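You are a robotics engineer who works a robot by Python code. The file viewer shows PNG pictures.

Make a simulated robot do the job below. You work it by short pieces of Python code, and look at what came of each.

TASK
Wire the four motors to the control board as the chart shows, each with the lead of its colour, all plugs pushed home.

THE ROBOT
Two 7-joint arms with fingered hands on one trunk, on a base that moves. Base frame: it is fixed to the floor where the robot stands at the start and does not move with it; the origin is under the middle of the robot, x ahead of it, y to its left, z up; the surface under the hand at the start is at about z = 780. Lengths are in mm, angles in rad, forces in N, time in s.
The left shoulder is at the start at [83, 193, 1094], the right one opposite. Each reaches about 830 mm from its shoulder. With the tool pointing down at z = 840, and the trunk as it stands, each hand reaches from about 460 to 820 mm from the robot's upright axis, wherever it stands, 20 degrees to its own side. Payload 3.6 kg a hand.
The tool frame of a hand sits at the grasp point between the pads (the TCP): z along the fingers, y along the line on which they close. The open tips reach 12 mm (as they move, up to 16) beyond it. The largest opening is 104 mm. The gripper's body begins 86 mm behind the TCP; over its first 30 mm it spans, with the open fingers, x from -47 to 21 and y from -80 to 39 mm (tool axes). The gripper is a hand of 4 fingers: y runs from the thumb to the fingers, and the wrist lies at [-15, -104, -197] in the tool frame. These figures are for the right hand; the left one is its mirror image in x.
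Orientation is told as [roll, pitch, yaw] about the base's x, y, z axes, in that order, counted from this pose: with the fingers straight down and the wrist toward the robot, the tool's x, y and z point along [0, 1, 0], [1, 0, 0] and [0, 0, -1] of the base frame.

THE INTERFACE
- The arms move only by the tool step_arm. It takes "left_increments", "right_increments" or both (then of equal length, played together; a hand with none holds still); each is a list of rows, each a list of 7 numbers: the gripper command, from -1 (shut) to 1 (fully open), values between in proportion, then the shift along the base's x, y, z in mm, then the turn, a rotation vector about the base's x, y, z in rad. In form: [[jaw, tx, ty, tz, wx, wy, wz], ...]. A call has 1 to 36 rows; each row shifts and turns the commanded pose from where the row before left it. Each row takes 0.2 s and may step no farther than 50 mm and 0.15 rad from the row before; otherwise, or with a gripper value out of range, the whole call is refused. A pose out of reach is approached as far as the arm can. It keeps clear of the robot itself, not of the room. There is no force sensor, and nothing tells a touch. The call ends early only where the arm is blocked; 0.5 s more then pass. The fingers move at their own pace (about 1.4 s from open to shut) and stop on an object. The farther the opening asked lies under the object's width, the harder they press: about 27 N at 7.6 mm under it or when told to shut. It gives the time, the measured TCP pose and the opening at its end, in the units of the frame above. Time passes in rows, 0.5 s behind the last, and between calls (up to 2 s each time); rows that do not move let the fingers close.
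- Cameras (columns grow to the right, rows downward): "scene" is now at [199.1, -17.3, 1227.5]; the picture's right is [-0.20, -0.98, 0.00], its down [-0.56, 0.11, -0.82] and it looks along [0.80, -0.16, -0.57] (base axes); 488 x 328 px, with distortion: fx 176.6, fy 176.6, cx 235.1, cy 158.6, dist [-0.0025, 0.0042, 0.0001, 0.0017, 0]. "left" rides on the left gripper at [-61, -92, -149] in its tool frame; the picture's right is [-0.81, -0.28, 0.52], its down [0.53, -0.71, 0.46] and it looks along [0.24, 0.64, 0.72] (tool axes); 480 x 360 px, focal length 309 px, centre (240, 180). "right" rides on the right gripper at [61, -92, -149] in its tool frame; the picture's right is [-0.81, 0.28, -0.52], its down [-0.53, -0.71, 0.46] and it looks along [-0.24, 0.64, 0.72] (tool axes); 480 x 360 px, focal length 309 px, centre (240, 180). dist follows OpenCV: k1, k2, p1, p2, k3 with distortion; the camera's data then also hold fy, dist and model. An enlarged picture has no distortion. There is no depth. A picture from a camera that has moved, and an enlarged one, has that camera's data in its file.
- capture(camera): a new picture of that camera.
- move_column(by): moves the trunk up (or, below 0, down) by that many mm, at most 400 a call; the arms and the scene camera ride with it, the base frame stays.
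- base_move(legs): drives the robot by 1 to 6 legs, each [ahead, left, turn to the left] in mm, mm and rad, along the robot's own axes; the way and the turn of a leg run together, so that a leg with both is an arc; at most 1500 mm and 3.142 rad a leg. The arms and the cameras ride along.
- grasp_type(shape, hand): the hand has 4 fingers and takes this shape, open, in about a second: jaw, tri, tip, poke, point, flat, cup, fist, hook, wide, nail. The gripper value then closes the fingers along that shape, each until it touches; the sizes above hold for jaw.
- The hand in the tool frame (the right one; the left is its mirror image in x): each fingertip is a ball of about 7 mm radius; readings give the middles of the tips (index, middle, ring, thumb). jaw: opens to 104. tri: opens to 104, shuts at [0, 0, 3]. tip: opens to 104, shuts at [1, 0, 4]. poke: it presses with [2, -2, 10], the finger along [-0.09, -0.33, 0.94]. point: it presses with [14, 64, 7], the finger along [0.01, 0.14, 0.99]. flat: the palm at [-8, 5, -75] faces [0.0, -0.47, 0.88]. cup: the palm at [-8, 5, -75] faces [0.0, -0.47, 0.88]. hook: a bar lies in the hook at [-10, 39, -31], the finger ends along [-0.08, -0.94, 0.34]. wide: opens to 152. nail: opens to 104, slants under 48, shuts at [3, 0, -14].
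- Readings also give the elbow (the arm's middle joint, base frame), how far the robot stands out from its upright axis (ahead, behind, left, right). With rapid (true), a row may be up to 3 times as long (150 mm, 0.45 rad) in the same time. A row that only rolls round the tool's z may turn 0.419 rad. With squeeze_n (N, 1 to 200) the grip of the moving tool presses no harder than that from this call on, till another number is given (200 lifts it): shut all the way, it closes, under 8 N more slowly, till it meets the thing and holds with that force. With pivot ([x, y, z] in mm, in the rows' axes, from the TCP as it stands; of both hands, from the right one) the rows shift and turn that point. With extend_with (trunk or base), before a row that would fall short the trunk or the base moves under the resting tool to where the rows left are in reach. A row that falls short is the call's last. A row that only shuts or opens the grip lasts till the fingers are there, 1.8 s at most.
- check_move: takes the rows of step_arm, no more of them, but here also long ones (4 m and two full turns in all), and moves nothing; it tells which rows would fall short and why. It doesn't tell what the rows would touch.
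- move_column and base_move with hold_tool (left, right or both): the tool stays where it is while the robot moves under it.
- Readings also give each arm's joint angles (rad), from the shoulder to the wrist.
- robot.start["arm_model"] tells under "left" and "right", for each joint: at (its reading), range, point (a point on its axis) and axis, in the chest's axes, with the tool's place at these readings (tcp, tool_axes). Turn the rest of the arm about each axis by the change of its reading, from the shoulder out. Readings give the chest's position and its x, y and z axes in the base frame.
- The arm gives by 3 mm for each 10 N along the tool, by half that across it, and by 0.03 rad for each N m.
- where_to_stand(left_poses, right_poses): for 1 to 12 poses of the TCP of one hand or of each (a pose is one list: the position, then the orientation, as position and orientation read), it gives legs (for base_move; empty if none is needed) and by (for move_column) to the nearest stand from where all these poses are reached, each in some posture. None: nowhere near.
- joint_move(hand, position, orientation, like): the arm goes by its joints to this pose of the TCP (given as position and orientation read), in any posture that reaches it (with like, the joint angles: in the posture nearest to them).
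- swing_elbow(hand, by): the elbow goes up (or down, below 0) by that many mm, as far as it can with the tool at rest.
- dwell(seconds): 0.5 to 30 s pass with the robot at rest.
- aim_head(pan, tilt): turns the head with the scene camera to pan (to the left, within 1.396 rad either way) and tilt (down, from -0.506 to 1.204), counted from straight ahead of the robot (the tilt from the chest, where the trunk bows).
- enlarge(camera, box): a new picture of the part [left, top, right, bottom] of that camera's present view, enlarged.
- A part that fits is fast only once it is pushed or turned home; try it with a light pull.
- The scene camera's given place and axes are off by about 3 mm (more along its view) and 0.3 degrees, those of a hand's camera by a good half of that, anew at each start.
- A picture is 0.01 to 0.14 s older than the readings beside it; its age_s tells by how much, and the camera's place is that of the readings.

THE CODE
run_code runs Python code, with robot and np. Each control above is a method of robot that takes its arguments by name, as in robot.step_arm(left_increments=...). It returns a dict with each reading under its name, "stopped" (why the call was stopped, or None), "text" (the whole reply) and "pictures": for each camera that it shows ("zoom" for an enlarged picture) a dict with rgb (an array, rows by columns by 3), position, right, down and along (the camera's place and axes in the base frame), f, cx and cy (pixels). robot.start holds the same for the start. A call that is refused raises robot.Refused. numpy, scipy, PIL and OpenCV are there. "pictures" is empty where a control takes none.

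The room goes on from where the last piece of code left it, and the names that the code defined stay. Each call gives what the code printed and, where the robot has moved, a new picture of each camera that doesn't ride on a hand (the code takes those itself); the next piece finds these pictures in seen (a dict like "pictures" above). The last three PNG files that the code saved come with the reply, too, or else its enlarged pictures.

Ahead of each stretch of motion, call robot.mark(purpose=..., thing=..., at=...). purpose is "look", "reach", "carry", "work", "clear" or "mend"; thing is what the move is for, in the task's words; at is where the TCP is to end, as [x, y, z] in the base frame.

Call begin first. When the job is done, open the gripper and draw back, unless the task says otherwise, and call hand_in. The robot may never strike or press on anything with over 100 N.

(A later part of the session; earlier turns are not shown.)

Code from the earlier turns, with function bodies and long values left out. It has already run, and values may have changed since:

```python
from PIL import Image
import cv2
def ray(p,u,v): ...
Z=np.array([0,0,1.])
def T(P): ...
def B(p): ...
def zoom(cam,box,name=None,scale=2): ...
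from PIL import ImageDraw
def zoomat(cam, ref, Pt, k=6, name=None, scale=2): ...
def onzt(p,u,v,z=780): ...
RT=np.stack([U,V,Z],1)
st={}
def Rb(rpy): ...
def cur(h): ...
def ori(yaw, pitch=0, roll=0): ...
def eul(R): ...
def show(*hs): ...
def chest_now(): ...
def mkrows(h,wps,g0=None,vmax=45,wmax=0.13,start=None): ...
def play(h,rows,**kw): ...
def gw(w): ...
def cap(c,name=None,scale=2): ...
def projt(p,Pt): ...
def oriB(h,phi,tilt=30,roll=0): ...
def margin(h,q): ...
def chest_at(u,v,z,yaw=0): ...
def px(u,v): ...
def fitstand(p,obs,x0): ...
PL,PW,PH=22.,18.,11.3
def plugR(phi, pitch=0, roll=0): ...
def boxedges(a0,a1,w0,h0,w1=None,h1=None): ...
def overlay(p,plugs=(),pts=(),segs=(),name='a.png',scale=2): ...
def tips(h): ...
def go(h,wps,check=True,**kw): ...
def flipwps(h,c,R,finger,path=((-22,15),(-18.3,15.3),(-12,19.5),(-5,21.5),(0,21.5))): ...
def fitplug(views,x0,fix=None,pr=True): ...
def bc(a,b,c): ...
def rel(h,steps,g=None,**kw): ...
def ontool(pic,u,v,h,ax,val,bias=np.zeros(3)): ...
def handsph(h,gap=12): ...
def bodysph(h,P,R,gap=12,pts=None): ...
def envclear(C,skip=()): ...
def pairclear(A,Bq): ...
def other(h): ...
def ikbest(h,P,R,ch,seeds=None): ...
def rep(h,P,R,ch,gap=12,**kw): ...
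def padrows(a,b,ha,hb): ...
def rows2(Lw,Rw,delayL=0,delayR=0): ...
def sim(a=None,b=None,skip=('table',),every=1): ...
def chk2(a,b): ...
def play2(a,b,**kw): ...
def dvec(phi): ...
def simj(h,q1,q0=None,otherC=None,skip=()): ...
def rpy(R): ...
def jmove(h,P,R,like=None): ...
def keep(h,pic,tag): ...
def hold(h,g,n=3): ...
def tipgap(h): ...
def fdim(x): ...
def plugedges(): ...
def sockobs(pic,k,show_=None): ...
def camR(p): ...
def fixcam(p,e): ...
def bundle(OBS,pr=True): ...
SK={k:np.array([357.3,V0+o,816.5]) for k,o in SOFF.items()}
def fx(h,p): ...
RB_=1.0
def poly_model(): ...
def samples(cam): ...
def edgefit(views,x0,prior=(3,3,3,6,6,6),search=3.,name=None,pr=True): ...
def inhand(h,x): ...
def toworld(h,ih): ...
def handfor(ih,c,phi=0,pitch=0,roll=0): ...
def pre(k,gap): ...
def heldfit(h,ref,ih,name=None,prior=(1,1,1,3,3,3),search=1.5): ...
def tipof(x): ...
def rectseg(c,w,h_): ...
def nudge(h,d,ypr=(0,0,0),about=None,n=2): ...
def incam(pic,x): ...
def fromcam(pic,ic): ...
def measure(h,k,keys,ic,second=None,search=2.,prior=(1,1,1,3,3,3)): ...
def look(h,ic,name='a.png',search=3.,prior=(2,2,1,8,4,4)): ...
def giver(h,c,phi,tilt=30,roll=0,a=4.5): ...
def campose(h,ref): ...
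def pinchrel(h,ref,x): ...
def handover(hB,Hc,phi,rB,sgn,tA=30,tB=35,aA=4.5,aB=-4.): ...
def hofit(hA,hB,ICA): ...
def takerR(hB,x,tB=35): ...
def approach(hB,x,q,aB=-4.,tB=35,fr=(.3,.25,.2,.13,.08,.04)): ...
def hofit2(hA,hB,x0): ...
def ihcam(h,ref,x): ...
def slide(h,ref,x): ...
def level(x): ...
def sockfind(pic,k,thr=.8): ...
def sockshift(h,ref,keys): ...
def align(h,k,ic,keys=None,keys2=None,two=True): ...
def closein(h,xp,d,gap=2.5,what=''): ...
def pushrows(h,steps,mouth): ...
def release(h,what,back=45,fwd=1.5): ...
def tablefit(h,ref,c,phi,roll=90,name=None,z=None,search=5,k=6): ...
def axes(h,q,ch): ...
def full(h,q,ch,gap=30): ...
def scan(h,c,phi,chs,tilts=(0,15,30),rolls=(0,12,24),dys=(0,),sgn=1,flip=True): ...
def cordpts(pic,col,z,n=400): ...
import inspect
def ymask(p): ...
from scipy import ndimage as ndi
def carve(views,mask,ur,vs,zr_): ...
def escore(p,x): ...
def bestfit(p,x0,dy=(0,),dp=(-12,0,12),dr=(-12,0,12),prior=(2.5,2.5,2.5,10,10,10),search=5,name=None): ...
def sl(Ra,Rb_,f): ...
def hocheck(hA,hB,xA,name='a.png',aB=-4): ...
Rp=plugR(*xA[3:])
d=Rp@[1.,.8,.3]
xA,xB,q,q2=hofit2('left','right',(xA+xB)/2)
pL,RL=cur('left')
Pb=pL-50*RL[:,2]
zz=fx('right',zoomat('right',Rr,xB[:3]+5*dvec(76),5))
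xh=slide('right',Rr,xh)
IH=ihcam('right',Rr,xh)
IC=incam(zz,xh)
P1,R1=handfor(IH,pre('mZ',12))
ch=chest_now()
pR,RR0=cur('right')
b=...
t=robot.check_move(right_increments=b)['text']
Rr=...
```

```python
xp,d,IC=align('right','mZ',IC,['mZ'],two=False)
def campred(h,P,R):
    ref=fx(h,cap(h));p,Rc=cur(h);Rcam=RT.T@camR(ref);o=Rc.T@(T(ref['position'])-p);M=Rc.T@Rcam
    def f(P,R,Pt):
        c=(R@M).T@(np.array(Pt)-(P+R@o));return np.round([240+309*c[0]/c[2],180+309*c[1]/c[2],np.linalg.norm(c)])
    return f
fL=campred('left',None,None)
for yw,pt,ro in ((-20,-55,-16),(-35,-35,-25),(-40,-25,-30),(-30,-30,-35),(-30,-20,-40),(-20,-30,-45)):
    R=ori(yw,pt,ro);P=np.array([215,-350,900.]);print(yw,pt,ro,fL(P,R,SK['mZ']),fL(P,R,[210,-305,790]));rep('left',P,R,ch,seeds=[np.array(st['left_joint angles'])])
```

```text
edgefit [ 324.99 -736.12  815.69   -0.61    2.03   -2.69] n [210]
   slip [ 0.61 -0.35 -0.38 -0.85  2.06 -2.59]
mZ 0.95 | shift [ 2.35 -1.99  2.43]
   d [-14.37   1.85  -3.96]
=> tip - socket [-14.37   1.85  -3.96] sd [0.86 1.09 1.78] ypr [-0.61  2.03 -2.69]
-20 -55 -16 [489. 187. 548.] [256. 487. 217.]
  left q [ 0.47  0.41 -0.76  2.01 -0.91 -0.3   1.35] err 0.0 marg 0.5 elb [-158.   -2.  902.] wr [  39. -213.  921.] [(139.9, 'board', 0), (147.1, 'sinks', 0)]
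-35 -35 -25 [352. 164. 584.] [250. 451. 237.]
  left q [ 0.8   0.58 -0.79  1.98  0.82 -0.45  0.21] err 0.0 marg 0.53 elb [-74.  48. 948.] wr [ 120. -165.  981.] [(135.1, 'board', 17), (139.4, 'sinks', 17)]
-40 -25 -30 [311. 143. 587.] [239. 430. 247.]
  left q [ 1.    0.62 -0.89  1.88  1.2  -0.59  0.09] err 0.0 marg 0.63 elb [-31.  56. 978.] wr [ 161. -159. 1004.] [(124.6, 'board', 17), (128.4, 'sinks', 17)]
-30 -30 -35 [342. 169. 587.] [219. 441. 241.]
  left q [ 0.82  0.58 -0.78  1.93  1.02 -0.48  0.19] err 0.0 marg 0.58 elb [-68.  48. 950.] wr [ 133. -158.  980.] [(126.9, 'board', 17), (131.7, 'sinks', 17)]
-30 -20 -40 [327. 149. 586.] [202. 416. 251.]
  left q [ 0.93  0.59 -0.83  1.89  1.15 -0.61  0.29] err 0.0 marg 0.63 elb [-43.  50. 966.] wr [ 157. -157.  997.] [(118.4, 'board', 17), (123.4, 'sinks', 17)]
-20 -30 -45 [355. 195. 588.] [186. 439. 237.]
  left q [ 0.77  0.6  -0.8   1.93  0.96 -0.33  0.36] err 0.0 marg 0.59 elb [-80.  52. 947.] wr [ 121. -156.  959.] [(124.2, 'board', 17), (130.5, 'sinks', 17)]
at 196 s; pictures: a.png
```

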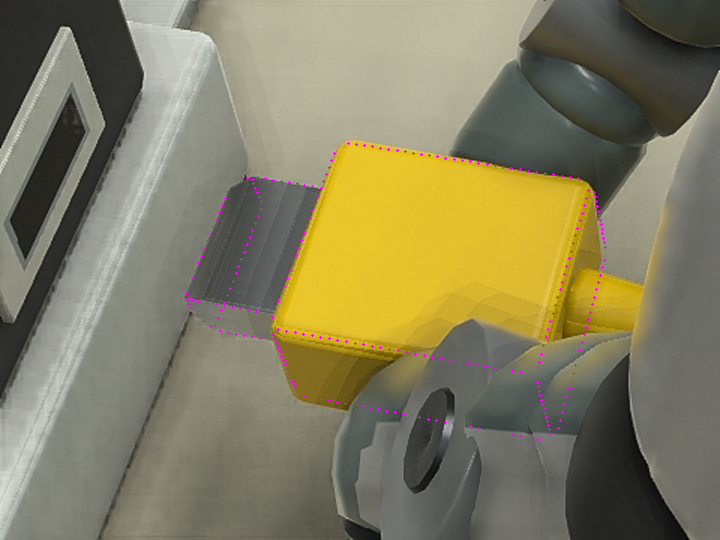

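```python
sc=cap('scene');zs=zoomat('scene',sc,[215,-305,790],8,'a.png')
m=ymask(zs);ys,xs=np.nonzero(m);print(onzt(zs,244,164,792))
print(zs['f'],T(zs['position']))
```

```text
[ 212.83 -305.79  792.  ]
1407.9 [ -83.63 -300.62 1322.1 ]
at 196 s; pictures: a.png
```

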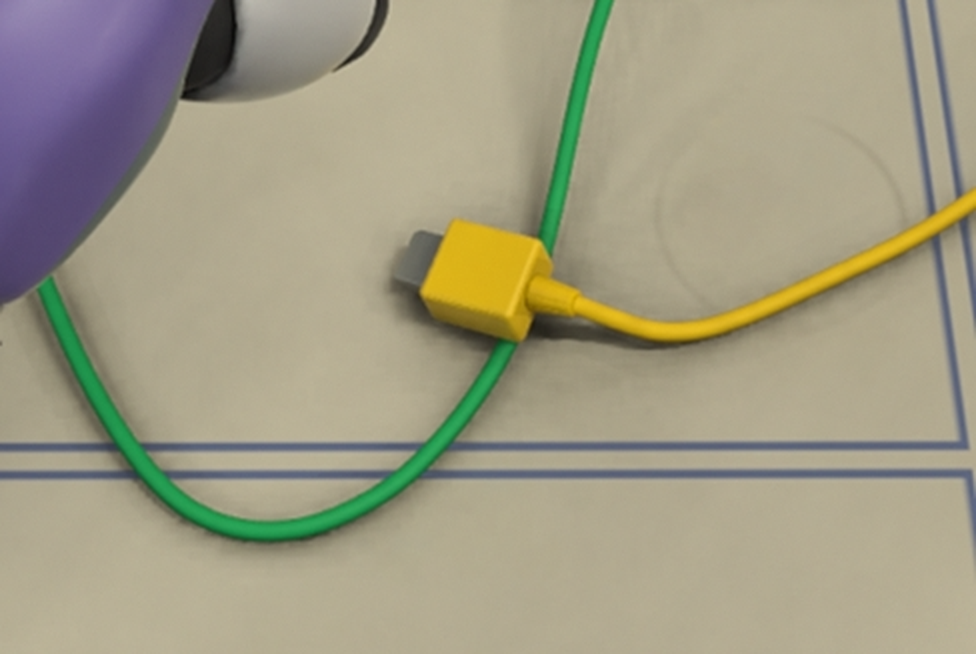

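```python
for P,e in (([200,-170,900],(-40,-28,-30)),([210,-170,890],(-35,-35,-25)),([220,-180,890],(-30,-35,-30)),([220,-180,890],(-25,-30,-35))):
    R=ori(*e);P=np.array(P,float);print(P,e,fL(P,R,SK['mZ']),fL(P,R,SK['bZ']),fL(P,R,[210,-305,790]));q,Cl=rep('left',P,R,ch,seeds=[np.array(st['left_joint angles'])])
    Rg=plugR(65,20,0)@oriB('right',0,25);q,Cr=rep('right',[210,-305,795],Rg,ch);print(pairclear(Cl,Cr))
    P3,R3=handfor(IH,pre('bZ',0));q,Cr=rep('right',P3,R3,ch);print(pairclear(Cl,Cr))
```

```text
[ 200. -170.  900.] (-40, -28, -30) [340. 127. 754.] [268. 181. 487.] [331. 261. 347.]
  left q [ 1.04  1.16 -1.03  1.86 -0.67  0.46  2.13] err 0.0 marg 0.66 elb [ -92.  170. 1083.] wr [142.  24. 995.] [(137.3, 'motX', 17), (140.1, 'pulX', 17)]
  right q [ 1.72  0.3  -1.93  1.85  0.56 -1.55  2.24] err 0.0 marg 0.46 elb [ 102. -560. 1096.] wr [ 102. -290.  990.] [(109.1, 'board', 4), (120.6, 'sinks', 6)]
(60.1, (2, 27))
  right q [ 0.86 -0.04 -0.55  1.46 -0.69 -1.69  2.22] err 0.0 marg 0.32 elb [ -39. -463.  921.] wr [ 204. -313.  968.] [(18.6, 'board', 7), (40.3, 'sinks', 7)]
(85.6, (2, 26))
[ 210. -170.  890.] (-35, -35, -25) [388. 131. 741.] [306. 188. 476.] [372. 266. 326.]
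  left q [ 0.78  1.13 -0.83  1.91 -0.6   0.29  1.9 ] err 0.0 marg 0.6 elb [-117.  166. 1058.] wr [114.  15. 971.] [(133.2, 'motX', 17), (137.1, 'pulX', 17)]
  right q [ 1.72  0.3  -1.93  1.85  0.56 -1.55  2.24] err 0.0 marg 0.46 elb [ 102. -560. 1096.] wr [ 102. -290.  990.] [(109.1, 'board', 4), (120.6, 'sinks', 6)]
(63.8, (6, 27))
  right q [ 0.86 -0.04 -0.55  1.46 -0.69 -1.69  2.22] err 0.0 marg 0.32 elb [ -39. -463.  921.] wr [ 204. -313.  968.] [(18.6, 'board', 7), (40.3, 'sinks', 7)]
(90.4, (4, 26))
[ 220. -180.  890.] (-30, -35, -30) [402. 145. 728.] [312. 197. 463.] [377. 286. 315.]
  left q [ 0.76  1.07 -0.79  1.88 -0.66  0.28  2.  ] err 0.0 marg 0.63 elb [-114.  157. 1042.] wr [121.   6. 964.] [(122.5, 'motX', 17), (125.6, 'pulX', 17)]
  right q [ 1.72  0.3  -1.93  1.85  0.56 -1.55  2.24] err 0.0 marg 0.46 elb [ 102. -560. 1096.] wr [ 102. -290.  990.] [(109.1, 'board', 4), (120.6, 'sinks', 6)]
(68.8, (6, 27))
  right q [ 0.86 -0.04 -0.55  1.46 -0.69 -1.69  2.22] err 0.0 marg 0.32 elb [ -39. -463.  921.] wr [ 204. -313.  968.] [(18.6, 'board', 7), (40.3, 'sinks', 7)]
(85.0, (2, 26))
[ 220. -180.  890.] (-25, -30, -35) [410. 144. 726.] [314. 190. 462.] [369. 289. 318.]
  left q [ 0.89  1.12 -0.95  1.9  -0.6   0.22  2.1 ] err 0.0 marg 0.62 elb [-103.  163. 1061.] wr [122.   4. 970.] [(118.8, 'motX', 17), (122.6, 'pulX', 17)]
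  right q [ 1.72  0.3  -1.93  1.85  0.56 -1.55  2.24] err 0.0 marg 0.46 elb [ 102. -560. 1096.] wr [ 102. -290.  990.] [(109.1, 'board', 4), (120.6, 'sinks', 6)]
(69.7, (12, 27))
  right q [ 0.86 -0.04 -0.55  1.46 -0.69 -1.69  2.22] err 0.0 marg 0.32 elb [ -39. -463.  921.] wr [ 204. -313.  968.] [(18.6, 'board', 7), (40.3, 'sinks', 7)]
(86.9, (2, 26))
at 196 s; pictures: none, as the robot has not moved
```

```python
PLp=np.array([215,-155,905.]);RLp=ori(-32,-33,-28)
a=mkrows('left',[(PLp,RLp,gw(26),40)]);sim(a,None)
robot.mark(purpose='clear',thing='yellow lead',at=list(B(PLp)))
go('left',[(PLp,RLp,gw(26),40)]);show('left')
xp,d,IC=align('right','mZ',IC,['mZ'],['mZ'])
```

```text
sim 5 {'pair': (284.3, (0, 26), 0), 'left': (136.2, 'motX', 0, 4), 'right': (30.0, 'pedZ', 7, 0)} ikerr {'left': np.float64(0.0), 'right': 0}
    left [ 1.21  1.25 -1.32  1.91  0.06  0.26  1.43] elb [ -94.  181. 1111.]
    right [ 0.73  0.71 -0.36  1.59 -0.07 -1.34  2.18] elb [ -92. -687.  971.]
left p [ 214.45 -153.03  907.3 ] ypr [-31.8  -33.17 -27.96] w 25.2 q [1.29, 1.262, -1.415, 1.909, 0.192, 0.271, 1.312] elb [ -94.05  177.97 1122.3 ]
base [-249.64 -296.46] -0.001 chest [-206.14 -299.97 1206.2 ] pitch 0.404 stopped None t 197.5
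edgefit [ 324.84 -736.59  815.31   -0.75    1.75   -3.26] n [211]
   slip [ 0.13 -0.21 -0.3  -0.11 -0.28 -0.56]
mZ 0.95 | shift [ 2.3  -2.03  2.43]
   d [-14.47   1.37  -4.25]
mZ 0.95 | shift [1.8  0.65 0.26]
edgefit [ 323.75 -734.14  815.16   -1.74    0.67   -2.05] n [187]
   d [-15.06   0.8   -1.84]
=> tip - socket [-15.82   3.08  -1.37] sd [0.26 0.33 0.37] ypr [-0.75  1.75 -3.26]
at 198 s; pictures: scene, a.png, b.png
```

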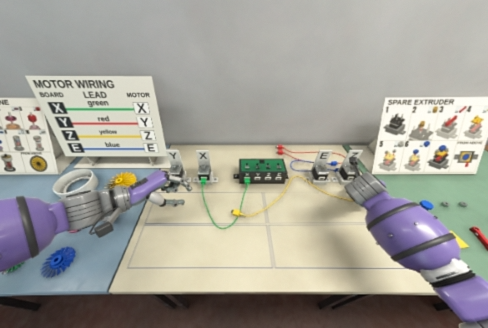

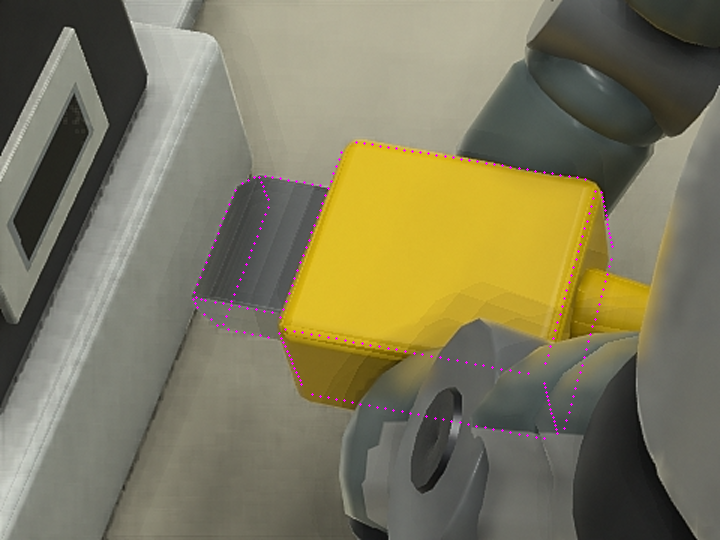

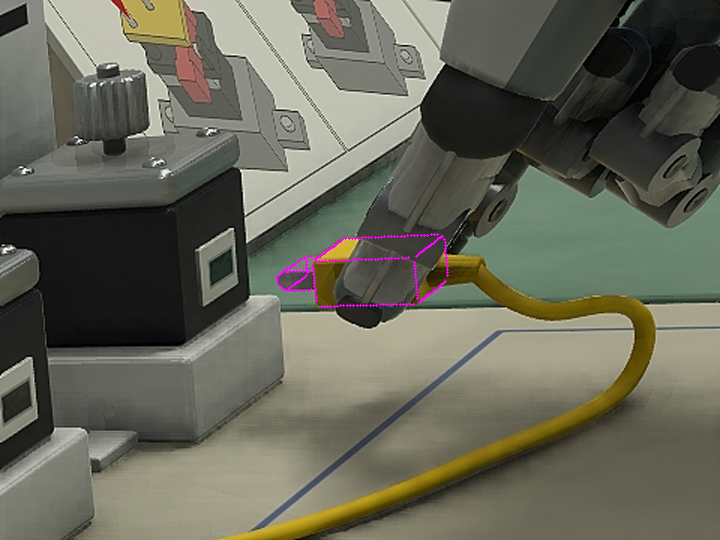

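```python
closein('right',xp,d,2.5,'yellow plug to motor Z')
xp,d,IC=align('right','mZ',IC,['mZ'],['mZ'])
```

```text
edgefit [ 336.93 -739.2   817.34    1.31   -3.51    0.41] n [227]
   slip [-0.16  0.32  0.49  1.6  -3.68  1.03]
mZ 0.91 | shift [ 1.61 -2.43  2.03]
   d [-1.72 -0.1   0.06]
mZ 0.87 | shift [2.09 0.6  0.94]
edgefit [ 337.13 -736.34  817.39    0.36   -1.74    1.05] n [179]
   d [-1.97 -0.61  0.56]
=> tip - socket [-2.11  0.27  0.79] sd [0.24 0.3  0.37] ypr [ 1.31 -3.51  0.41]
at 199 s; pictures: scene, a.png, b.png
```

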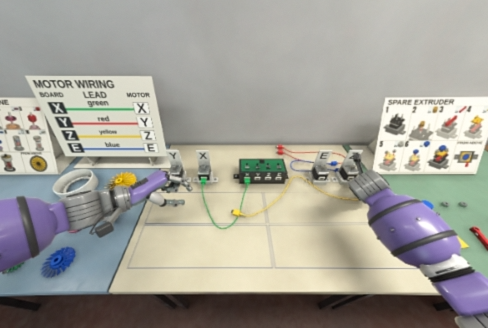

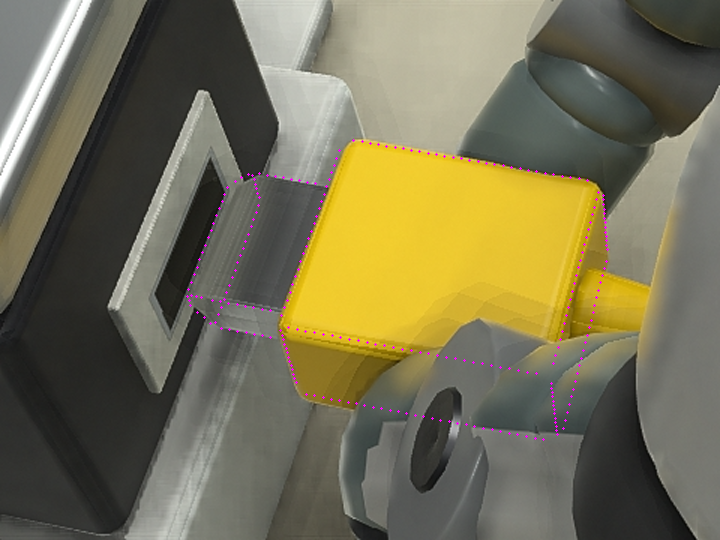

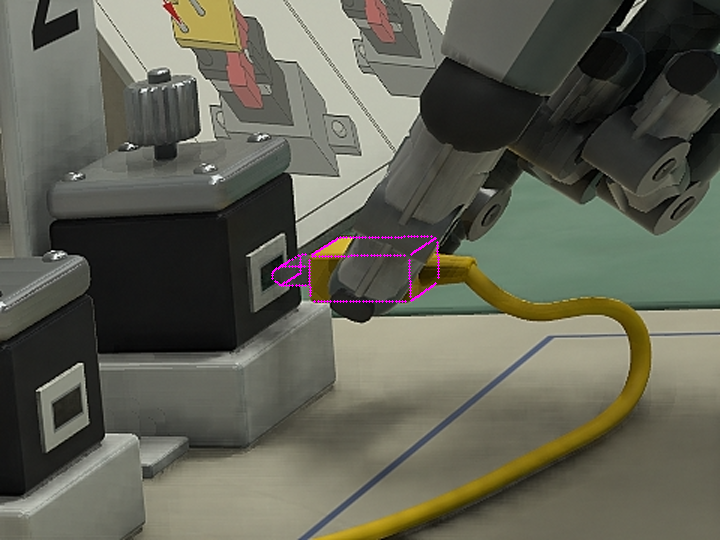

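```python
def push(h,xp,d,what,extra=0.):
    sg=-1 if h=='right' else 1;mouth=tipof(xp)-d;g=-d[0]
    robot.mark(purpose='work',thing=what,at=list(B(cur(h)[0]+[g+9.3,0,0])))
    steps=[(max(.3,g-1.5),-d[1],-d[2]*.8,0)]+[(2,0,0,0)]*2+[(2,0,0,sg*1.2)]*3+[(2,0,0,sg*.6)]+[(1.9,0,0,0)]*4+([(extra,0,0,0)] if extra else [])
    play(h,pushrows(h,steps,mouth));return mouth
p0=cur('right')[0]
mouth=push('right',xp,d,'yellow plug into motor Z')
print(cur('right')[0]-p0,tipgap('right'))
xq=look('right',IC);print('tip-mouth',tipof(xq)-mouth)
L=cap('left');zoomat('left',L,SK['mZ']-[12,0,0],8,'b.png');
```

```text
[13.47 -1.16  0.1 ] 26.1
edgefit [ 350.65 -740.07  817.17   -0.59    1.95   -1.14] n [169]
   slip in hand [-1.25  0.98  0.95  2.34  5.15 -1.46] tips [0.3, 12.6, 3.6] [-4.2, -13.0, 1.7]
tip-mouth [11.64 -1.27 -1.32]
at 201 s; pictures: scene, a.png, b.png
```

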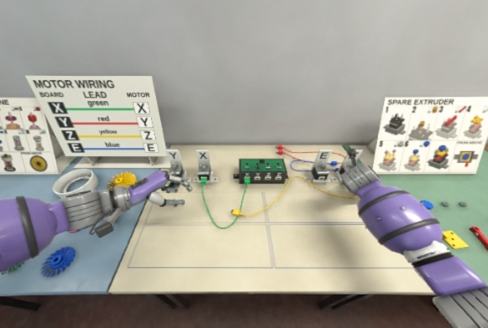

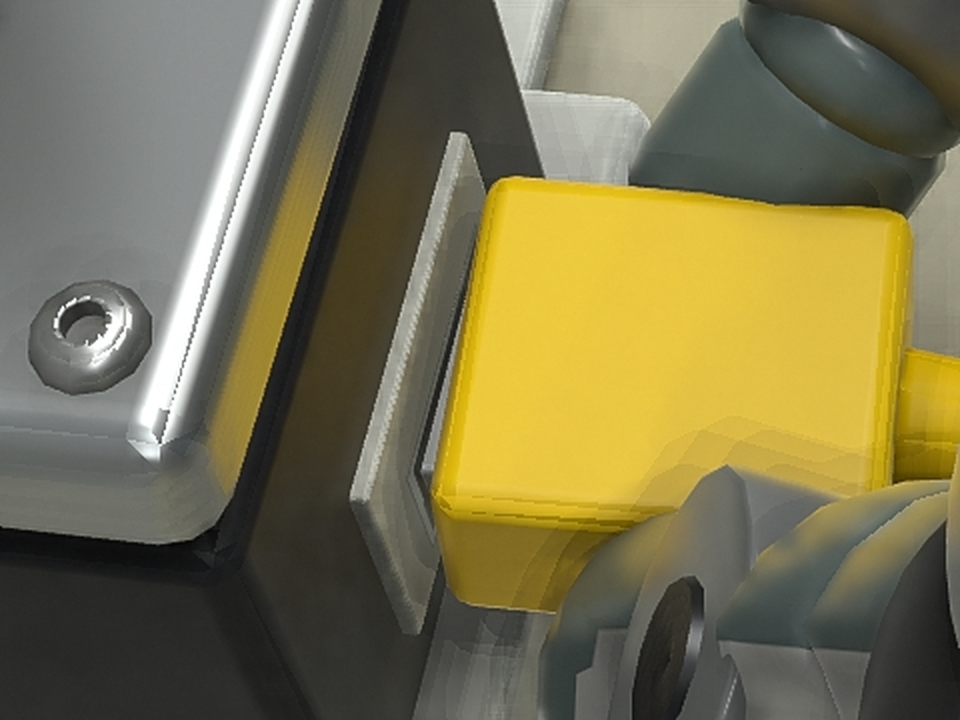

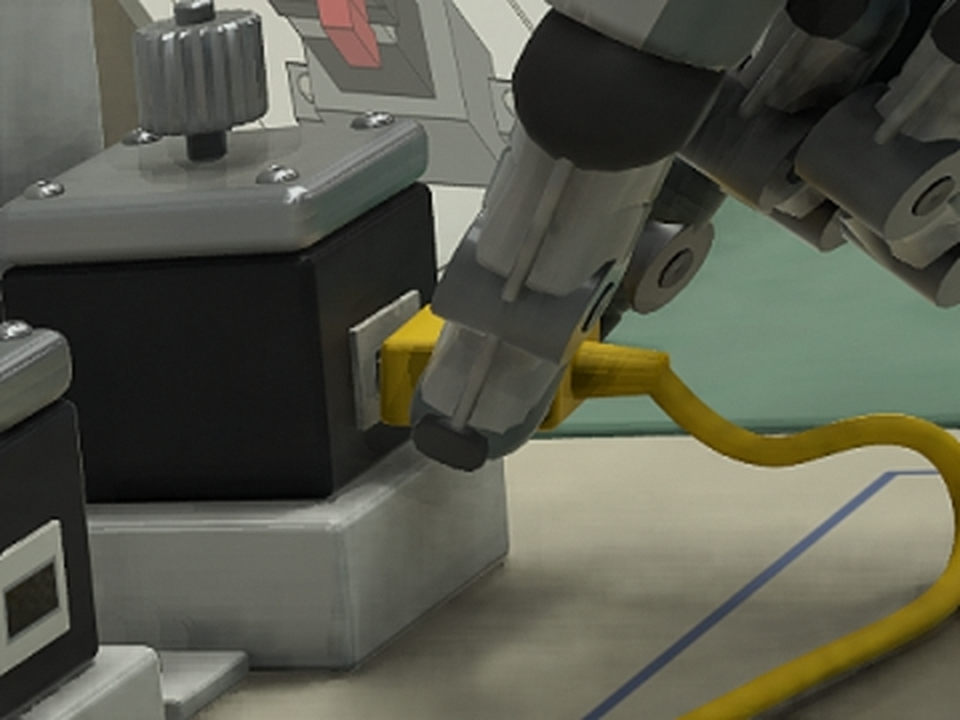

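```python
p0=cur('right')[0]
play('right',pushrows('right',[(1.3,0,0,-.5),(1.2,0,0,0)],mouth))
print(cur('right')[0]-p0,tipgap('right'))
xq=look('right',IC);print('tip-mouth',tipof(xq)-mouth)
L=cap('left');zoomat('left',L,SK['mZ']-[12,0,0],8,'b.png');
```

```text
[ 2.4  -0.45  0.6 ] 26.2
edgefit [ 350.51 -738.59  817.71   -0.29   -3.1    -1.96] n [149]
   slip in hand [-2.46  0.99  1.    3.31  0.16 -2.11] tips [0.3, 12.6, 3.6] [-5.0, -12.9, 1.1]
tip-mouth [11.48  0.31  1.02]
at 202 s; pictures: scene, a.png, b.png
```

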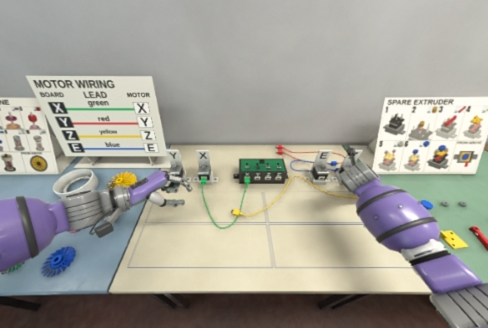

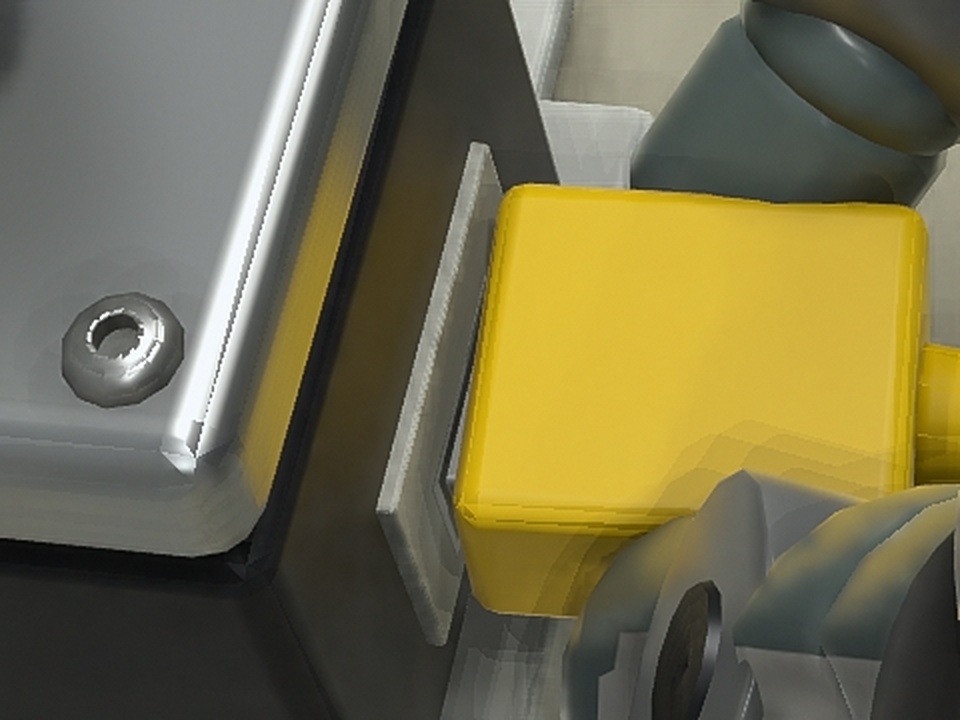

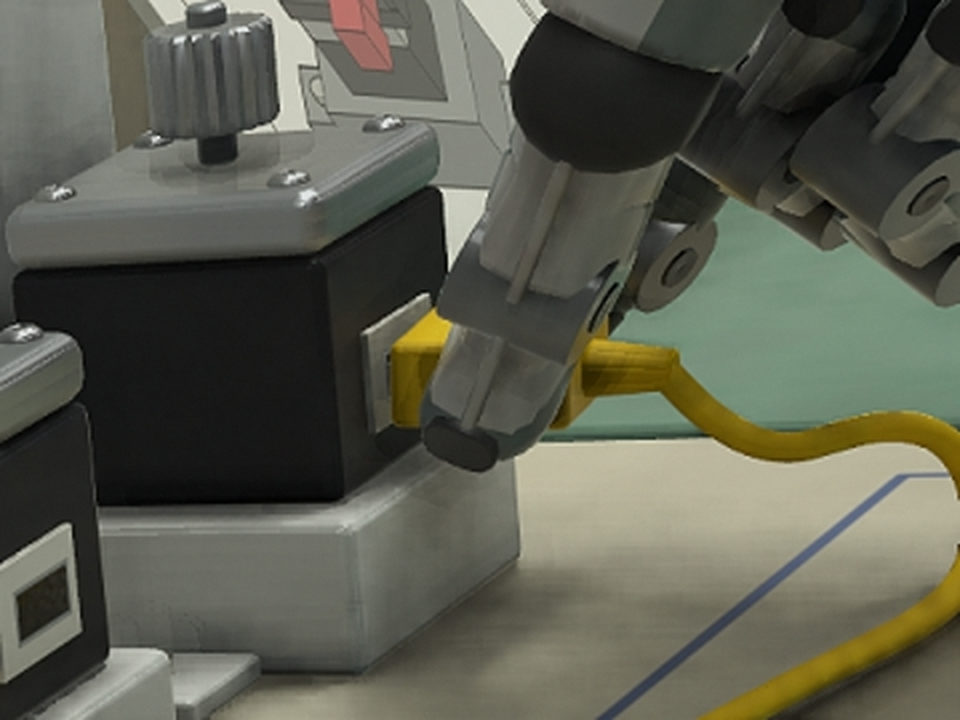

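```python
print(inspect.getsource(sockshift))
zb=fx('left',zoomat('left',L,SK['bX']-[12,0,0],8,'a.png'))
zoomat('left',L,SK['mX']-[12,0,0],8,'b.png')
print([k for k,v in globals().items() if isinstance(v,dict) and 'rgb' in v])
import os;print(sorted(os.listdir('.')))
```

```text
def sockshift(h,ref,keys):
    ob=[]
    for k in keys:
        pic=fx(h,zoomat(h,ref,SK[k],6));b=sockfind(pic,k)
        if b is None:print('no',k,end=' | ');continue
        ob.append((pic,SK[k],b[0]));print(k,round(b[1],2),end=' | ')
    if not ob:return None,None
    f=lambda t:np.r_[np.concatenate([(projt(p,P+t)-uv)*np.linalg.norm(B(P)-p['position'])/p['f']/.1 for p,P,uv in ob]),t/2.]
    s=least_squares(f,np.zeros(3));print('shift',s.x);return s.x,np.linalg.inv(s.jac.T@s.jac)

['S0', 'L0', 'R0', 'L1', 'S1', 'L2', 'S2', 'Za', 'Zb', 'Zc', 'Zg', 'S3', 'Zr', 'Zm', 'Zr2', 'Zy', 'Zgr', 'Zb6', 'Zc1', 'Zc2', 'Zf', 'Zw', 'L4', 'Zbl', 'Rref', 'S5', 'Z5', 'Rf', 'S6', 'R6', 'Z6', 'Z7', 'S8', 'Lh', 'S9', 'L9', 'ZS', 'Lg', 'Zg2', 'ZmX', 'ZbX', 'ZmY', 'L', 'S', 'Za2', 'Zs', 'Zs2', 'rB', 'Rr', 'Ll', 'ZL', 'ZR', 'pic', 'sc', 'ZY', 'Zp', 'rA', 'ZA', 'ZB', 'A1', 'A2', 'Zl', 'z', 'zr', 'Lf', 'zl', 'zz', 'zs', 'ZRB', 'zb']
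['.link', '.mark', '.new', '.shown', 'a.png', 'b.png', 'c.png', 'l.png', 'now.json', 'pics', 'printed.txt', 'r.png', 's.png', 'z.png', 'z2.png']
at 202 s; pictures: a.png, b.png
```

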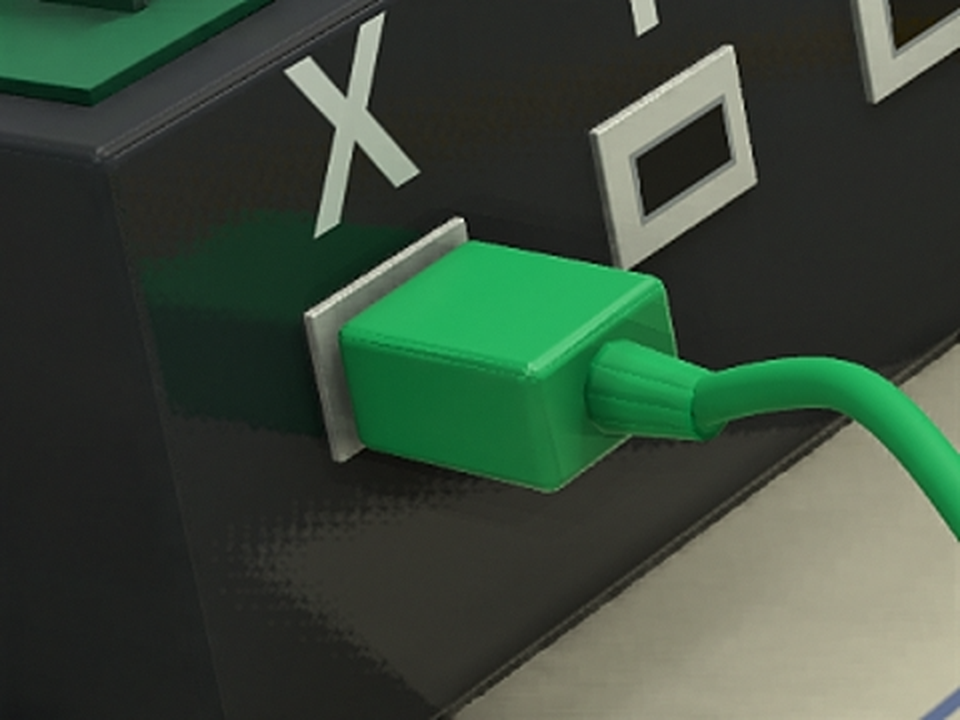

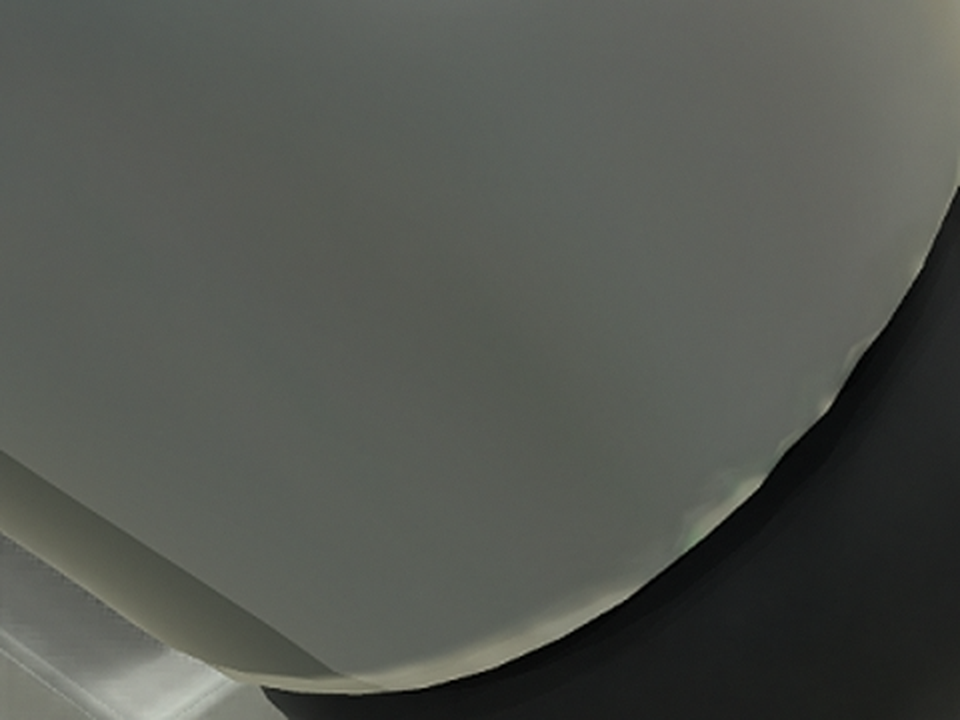

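```python
print(PW,PH,RB_)
ims=[]
for n in ['Zs','Zs2','Za2','Zp','ZR','ZL','pic','A1','A2']:
    im=Image.fromarray(globals()[n]['rgb']).resize((400,300));ImageDraw.Draw(im).text((5,5),n,fill=(255,0,255));ims.append(np.array(im))
Image.fromarray(np.vstack([np.hstack(ims[i:i+3]) for i in(0,3,6)])).save('a.png')
```

```text
18.0 11.3 1.0
at 202 s; pictures: a.png
```

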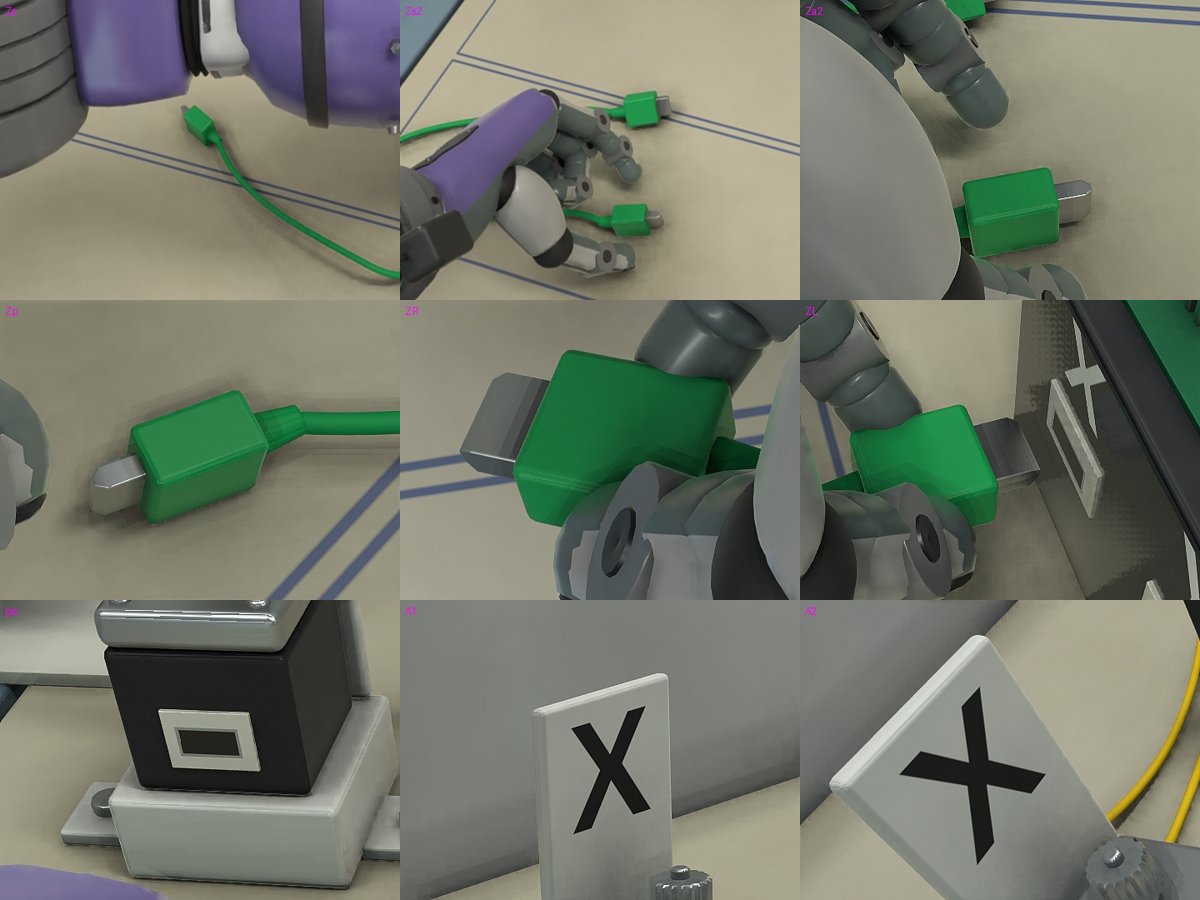

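```python
def onplane(p,x,y,axis,val):
    o,dd=ray(p,x/2-.25,y/2-.25);o=T(o);dd=RT.T@dd;return o+dd*(val-o[axis])/dd[axis]
C4=np.array([onplane(zb,x,y,0,357.3) for x,y in((593,133),(732,47),(757,180),(621,269))]);print(C4-C4.mean(0))
zy=fx('left',zoomat('left',L,SK['mZ']-[12,0,0],8))
for p,fr,pl in ((zb,[(310,317),(340,460)],[(341,333),(359,447)]),(zy,[(365,334),(378,431)],[(390,347),(397,425)])):
    F=np.mean([onplane(p,*c,0,357.3) for c in fr],0);hw=abs((C4-C4.mean(0))[:,1]).mean()
    Q=np.mean([onplane(p,*c,1,F[1]-hw+9.7) for c in pl],0);print(F,Q,'gap',F[0]-Q[0])
```

```text
[[  0.    10.64   6.91]
 [  0.   -10.36   6.61]
 [  0.   -10.56  -6.88]
 [  0.    10.29  -6.64]]
[ 357.3  -330.68  817.76] [ 355.18 -331.44  817.64] gap 2.1222103619928134
[ 357.3  -722.64  817.15] [ 354.86 -723.4   816.39] gap 2.4425368627541957
at 202 s; pictures: 571_zoom.png
```

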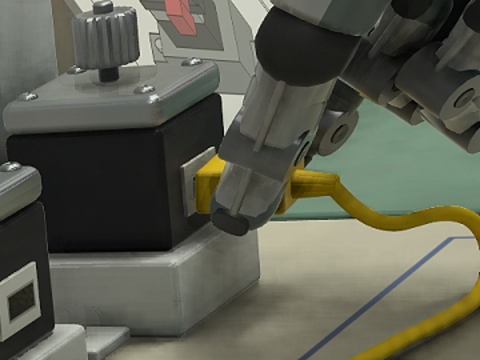

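```python
def gapfit(p,k,t0=(0,0,0),g0=2.,name=None,front=True):
    """joint fit of the socket frame's outline and the plug's front edges; returns the gap"""
    im=cv2.GaussianBlur(p['rgb'].astype(np.float32),(0,0),.8);gx=cv2.Sobel(im,-1,1,0)/8;gy=cv2.Sobel(im,-1,0,1)/8
    cam=T(p['position']);sd=np.sign(cam[1]-SK[k][1]);kk=p['f']/np.linalg.norm(cam-SK[k])
    def score(P,D):
        uv=projt(p,P);t=projt(p,P+D*.2)-uv;t/=np.linalg.norm(t,axis=1)[:,None];n=np.c_[-t[:,1],t[:,0]]
        f=lambda g:np.stack([ndi.map_coordinates(g[...,c],[uv[:,1],uv[:,0]],order=1) for c in range(3)],1)
        return np.linalg.norm(f(gx)*n[:,:1]+f(gy)*n[:,1:],axis=1).mean()
    ys=np.linspace(-9,9,25);zs_=np.linspace(-5.5,5.5,15)
    FP=np.r_[np.c_[0*ys+.8,ys,0*ys+6.9],np.c_[0*zs_+.8,0*zs_+10.6*sd,zs_]];FD=np.r_[[[0,1,0]]*25,[[0,0,1]]*15].astype(float)
    v=SK[k]-cam;v/=np.linalg.norm(v);e1=np.cross(v,Z);e1/=np.linalg.norm(e1);e2=np.cross(v,e1)
    t0=np.array(t0,float);best=max(((np.sqrt(score(SK[k]+t0+a*e1+b*e2+FP[:25],FD[:25])*score(SK[k]+t0+a*e1+b*e2+FP[25:],FD[25:])),a,b) for a in np.arange(-4,4,.2) for b in np.arange(-4,4,.2)))
    best=max(((np.sqrt(score(SK[k]+t0+a*e1+b*e2+FP[:25],FD[:25])*score(SK[k]+t0+a*e1+b*e2+FP[25:],FD[25:])),a,b) for a in best[1]+np.arange(-.2,.21,.04) for b in best[2]+np.arange(-.2,.21,.04)))
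    S_=SK[k]+t0+best[1]*e1+best[2]*e2
    P,D,Wt=samples(cam-(S_-[13,0,0]));m=(P[:,0]>10.5)&(P[:,0]<12.3)&(abs(D[:,0])<.1)&(Wt>.9)&(P[:,2]>-5)&(P[:,1]*sd>-7);P,D=P[m],D[m];top=abs(D[:,1])>.5
    gs=np.arange(-.5,5,.05);out=[]
    for mm in(top,~top):
        s=[score(S_-[12+g,0,0]+P[mm],D[mm]) for g in gs];out.append(round(float(gs[np.argmax(s)]),2))
    print(k,'gap by top edge, side edge',out,'shift',S_-SK[k])
    if name:
        c=projt(p,S_);w=int(18*kk);x0_,y0_=max(0,int(c[0])-w),max(0,int(c[1])-w);sc_=360/w
        img=cv2.resize(p['rgb'][y0_:y0_+2*w,x0_:x0_+2*w],None,fx=sc_,fy=sc_,interpolation=cv2.INTER_CUBIC)
        for Q in np.r_[S_+FP,S_-[12+np.mean(out),0,0]+P]:
            u_,v_=(projt(p,Q)-[x0_,y0_]+.5)*sc_-.5;cv2.circle(img,(int(u_),int(v_)),1,(255,0,255),-1)
        Image.fromarray(img).save(name)
    return out
gapfit(zb,'bX',name='a.png');gapfit(zy,'mZ',t0=(1.5,0,0),name='b.png')
Rr=cap('right');zr=fx('right',zoomat('right',Rr,SK['mZ']-[5,0,0],6));gapfit(zr,'mZ',t0=(4,-2,2),name='c.png')
```

```text
bX gap by top edge, side edge [0.1, -0.45] shift [ 0.33 -0.34  1.06]
mZ gap by top edge, side edge [0.95, -0.2] shift [ 0.67 -0.41  0.27]
mZ gap by top edge, side edge [0.5, -0.3] shift [ 2.37 -3.03  2.08]
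at 202 s; pictures: a.png, b.png, c.png
```

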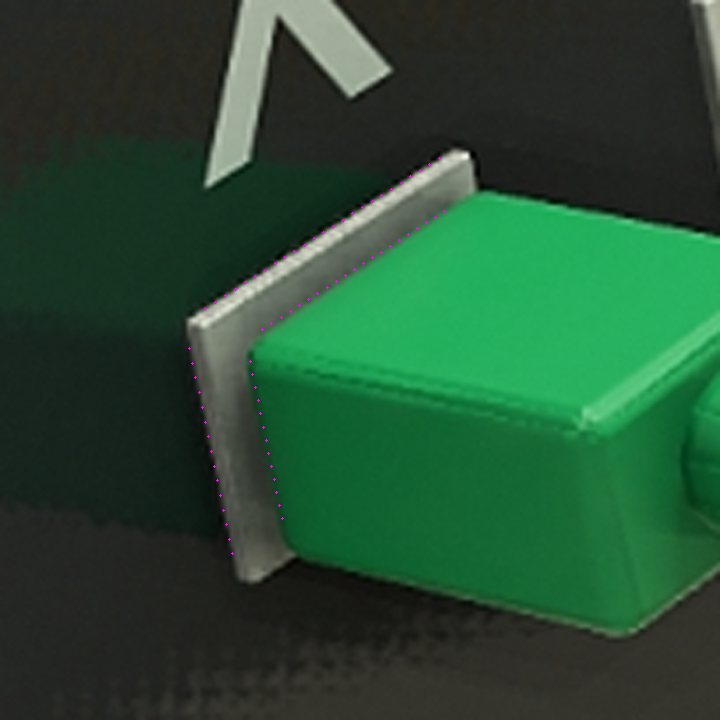

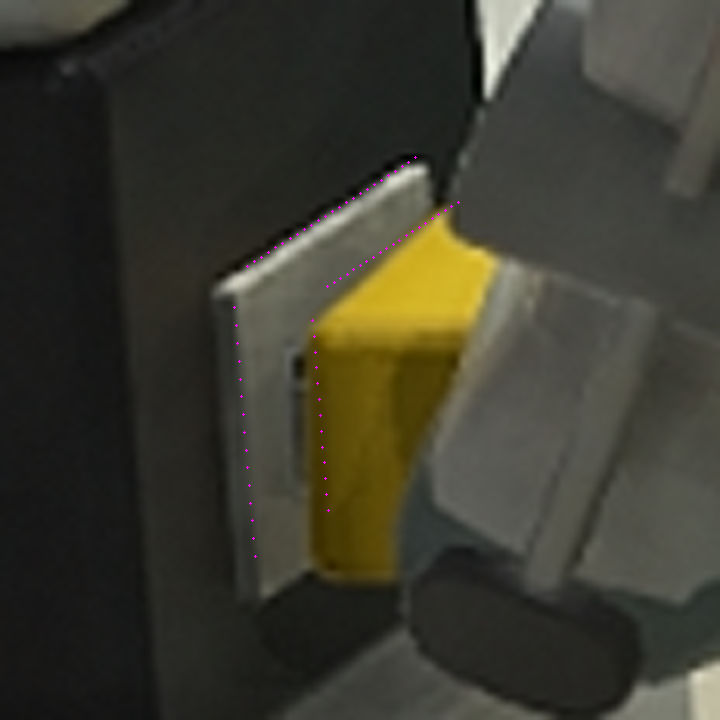

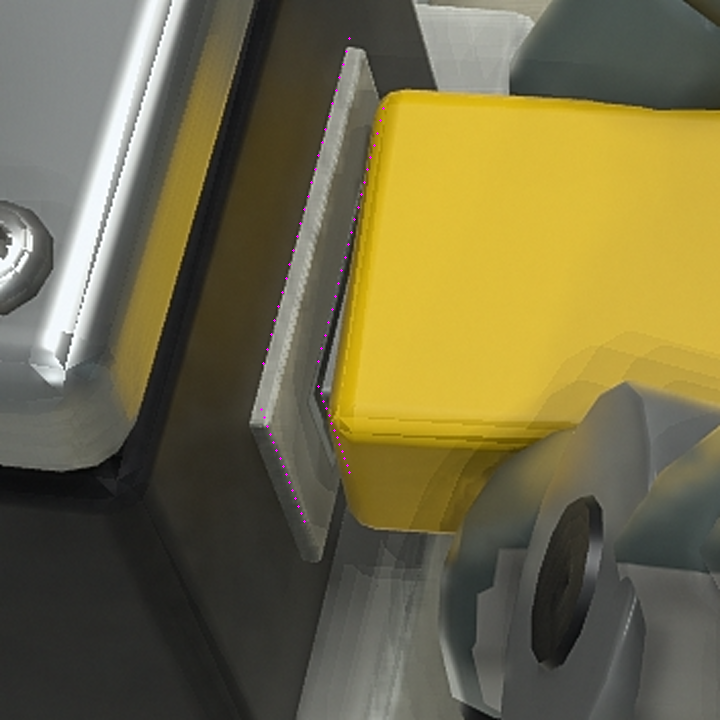

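```python
p0=cur('right')[0]
play('right',pushrows('right',[(.3,.3,0,-1.3),(.3,.3,0,-1.2)],mouth))
print(cur('right')[0]-p0,tipgap('right'),st['right_fingertips'])
Rr=cap('right');zr=fx('right',zoomat('right',Rr,SK['mZ']-[5,0,0],6));gapfit(zr,'mZ',t0=(4,-2,2),name='a.png')
L=cap('left');zy=fx('left',zoomat('left',L,SK['mZ']-[12,0,0],8));gapfit(zy,'mZ',t0=(1.5,0,0),name='b.png')
```

```text
[0.31 1.02 0.5 ] 26.9 [[-0.9, 14.0, 3.8], [-7.8, -1.9, -58.7], [-25.4, -3.9, -65.5], [-5.7, -12.3, 0.9]]
mZ gap by top edge, side edge [0.35, -0.4] shift [ 2.25 -3.72  2.47]
mZ gap by top edge, side edge [1.0, -0.45] shift [ 0.7  -0.36  0.16]
at 203 s; pictures: scene, a.png, b.png
```

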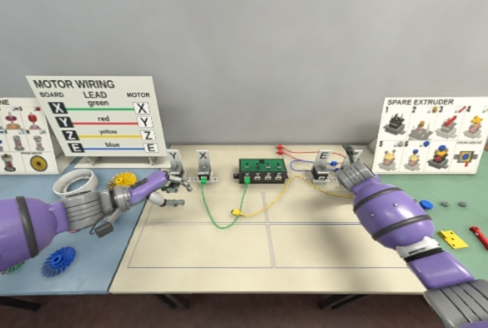

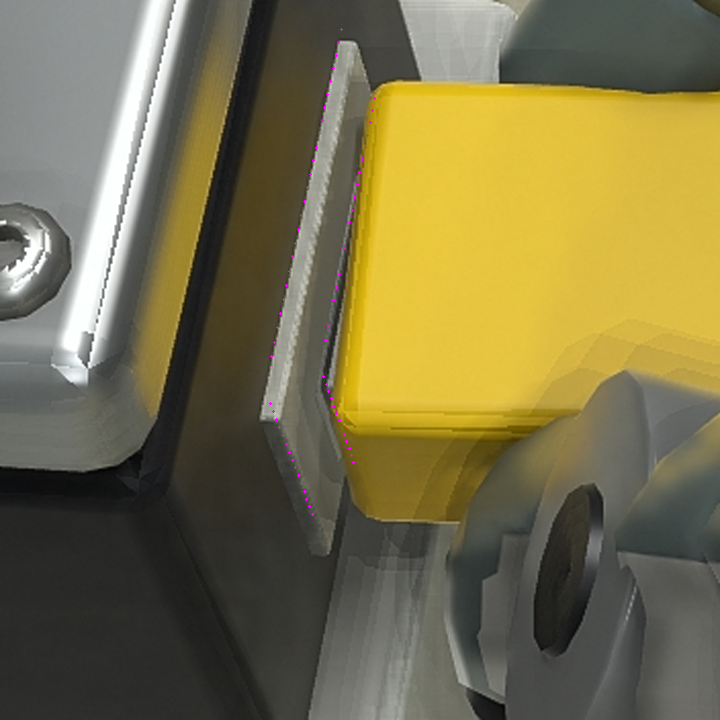

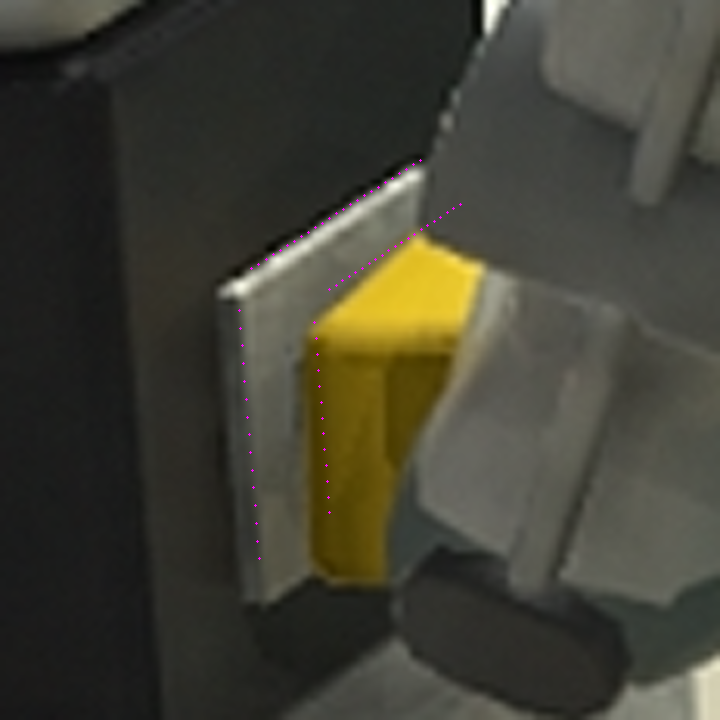

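```python
p0=cur('right')[0]
robot.mark(purpose='work',thing='yellow plug in motor Z, light pull',at=list(B(p0-[7,0,0])))
play('right',pushrows('right',[(-3.5,-.3,0,2.2)]*2+[(-3,0,0,1.8),(-2.8,0,0,1.)],mouth))
print(cur('right')[0]-p0,tipgap('right'),st['right_fingertips'])
Rr=cap('right');zr=fx('right',zoomat('right',Rr,SK['mZ']-[5,0,0],6));gapfit(zr,'mZ',t0=(2,-2,2),name='a.png')
L=cap('left');zy=fx('left',zoomat('left',L,SK['mZ']-[12,0,0],8));gapfit(zy,'mZ',t0=(1.5,0,0),name='b.png')
```

```text
[-3.15 -0.55 -0.6 ] 26.8 [[0.6, 13.6, 3.9], [-7.8, -1.9, -58.7], [-25.4, -3.9, -65.5], [-0.8, -13.1, 1.7]]
mZ gap by top edge, side edge [0.3, 0.2] shift [ 2.76 -2.38  2.47]
mZ gap by top edge, side edge [0.55, -0.5] shift [2.36 0.32 0.08]
at 204 s; pictures: scene, a.png, b.png
```

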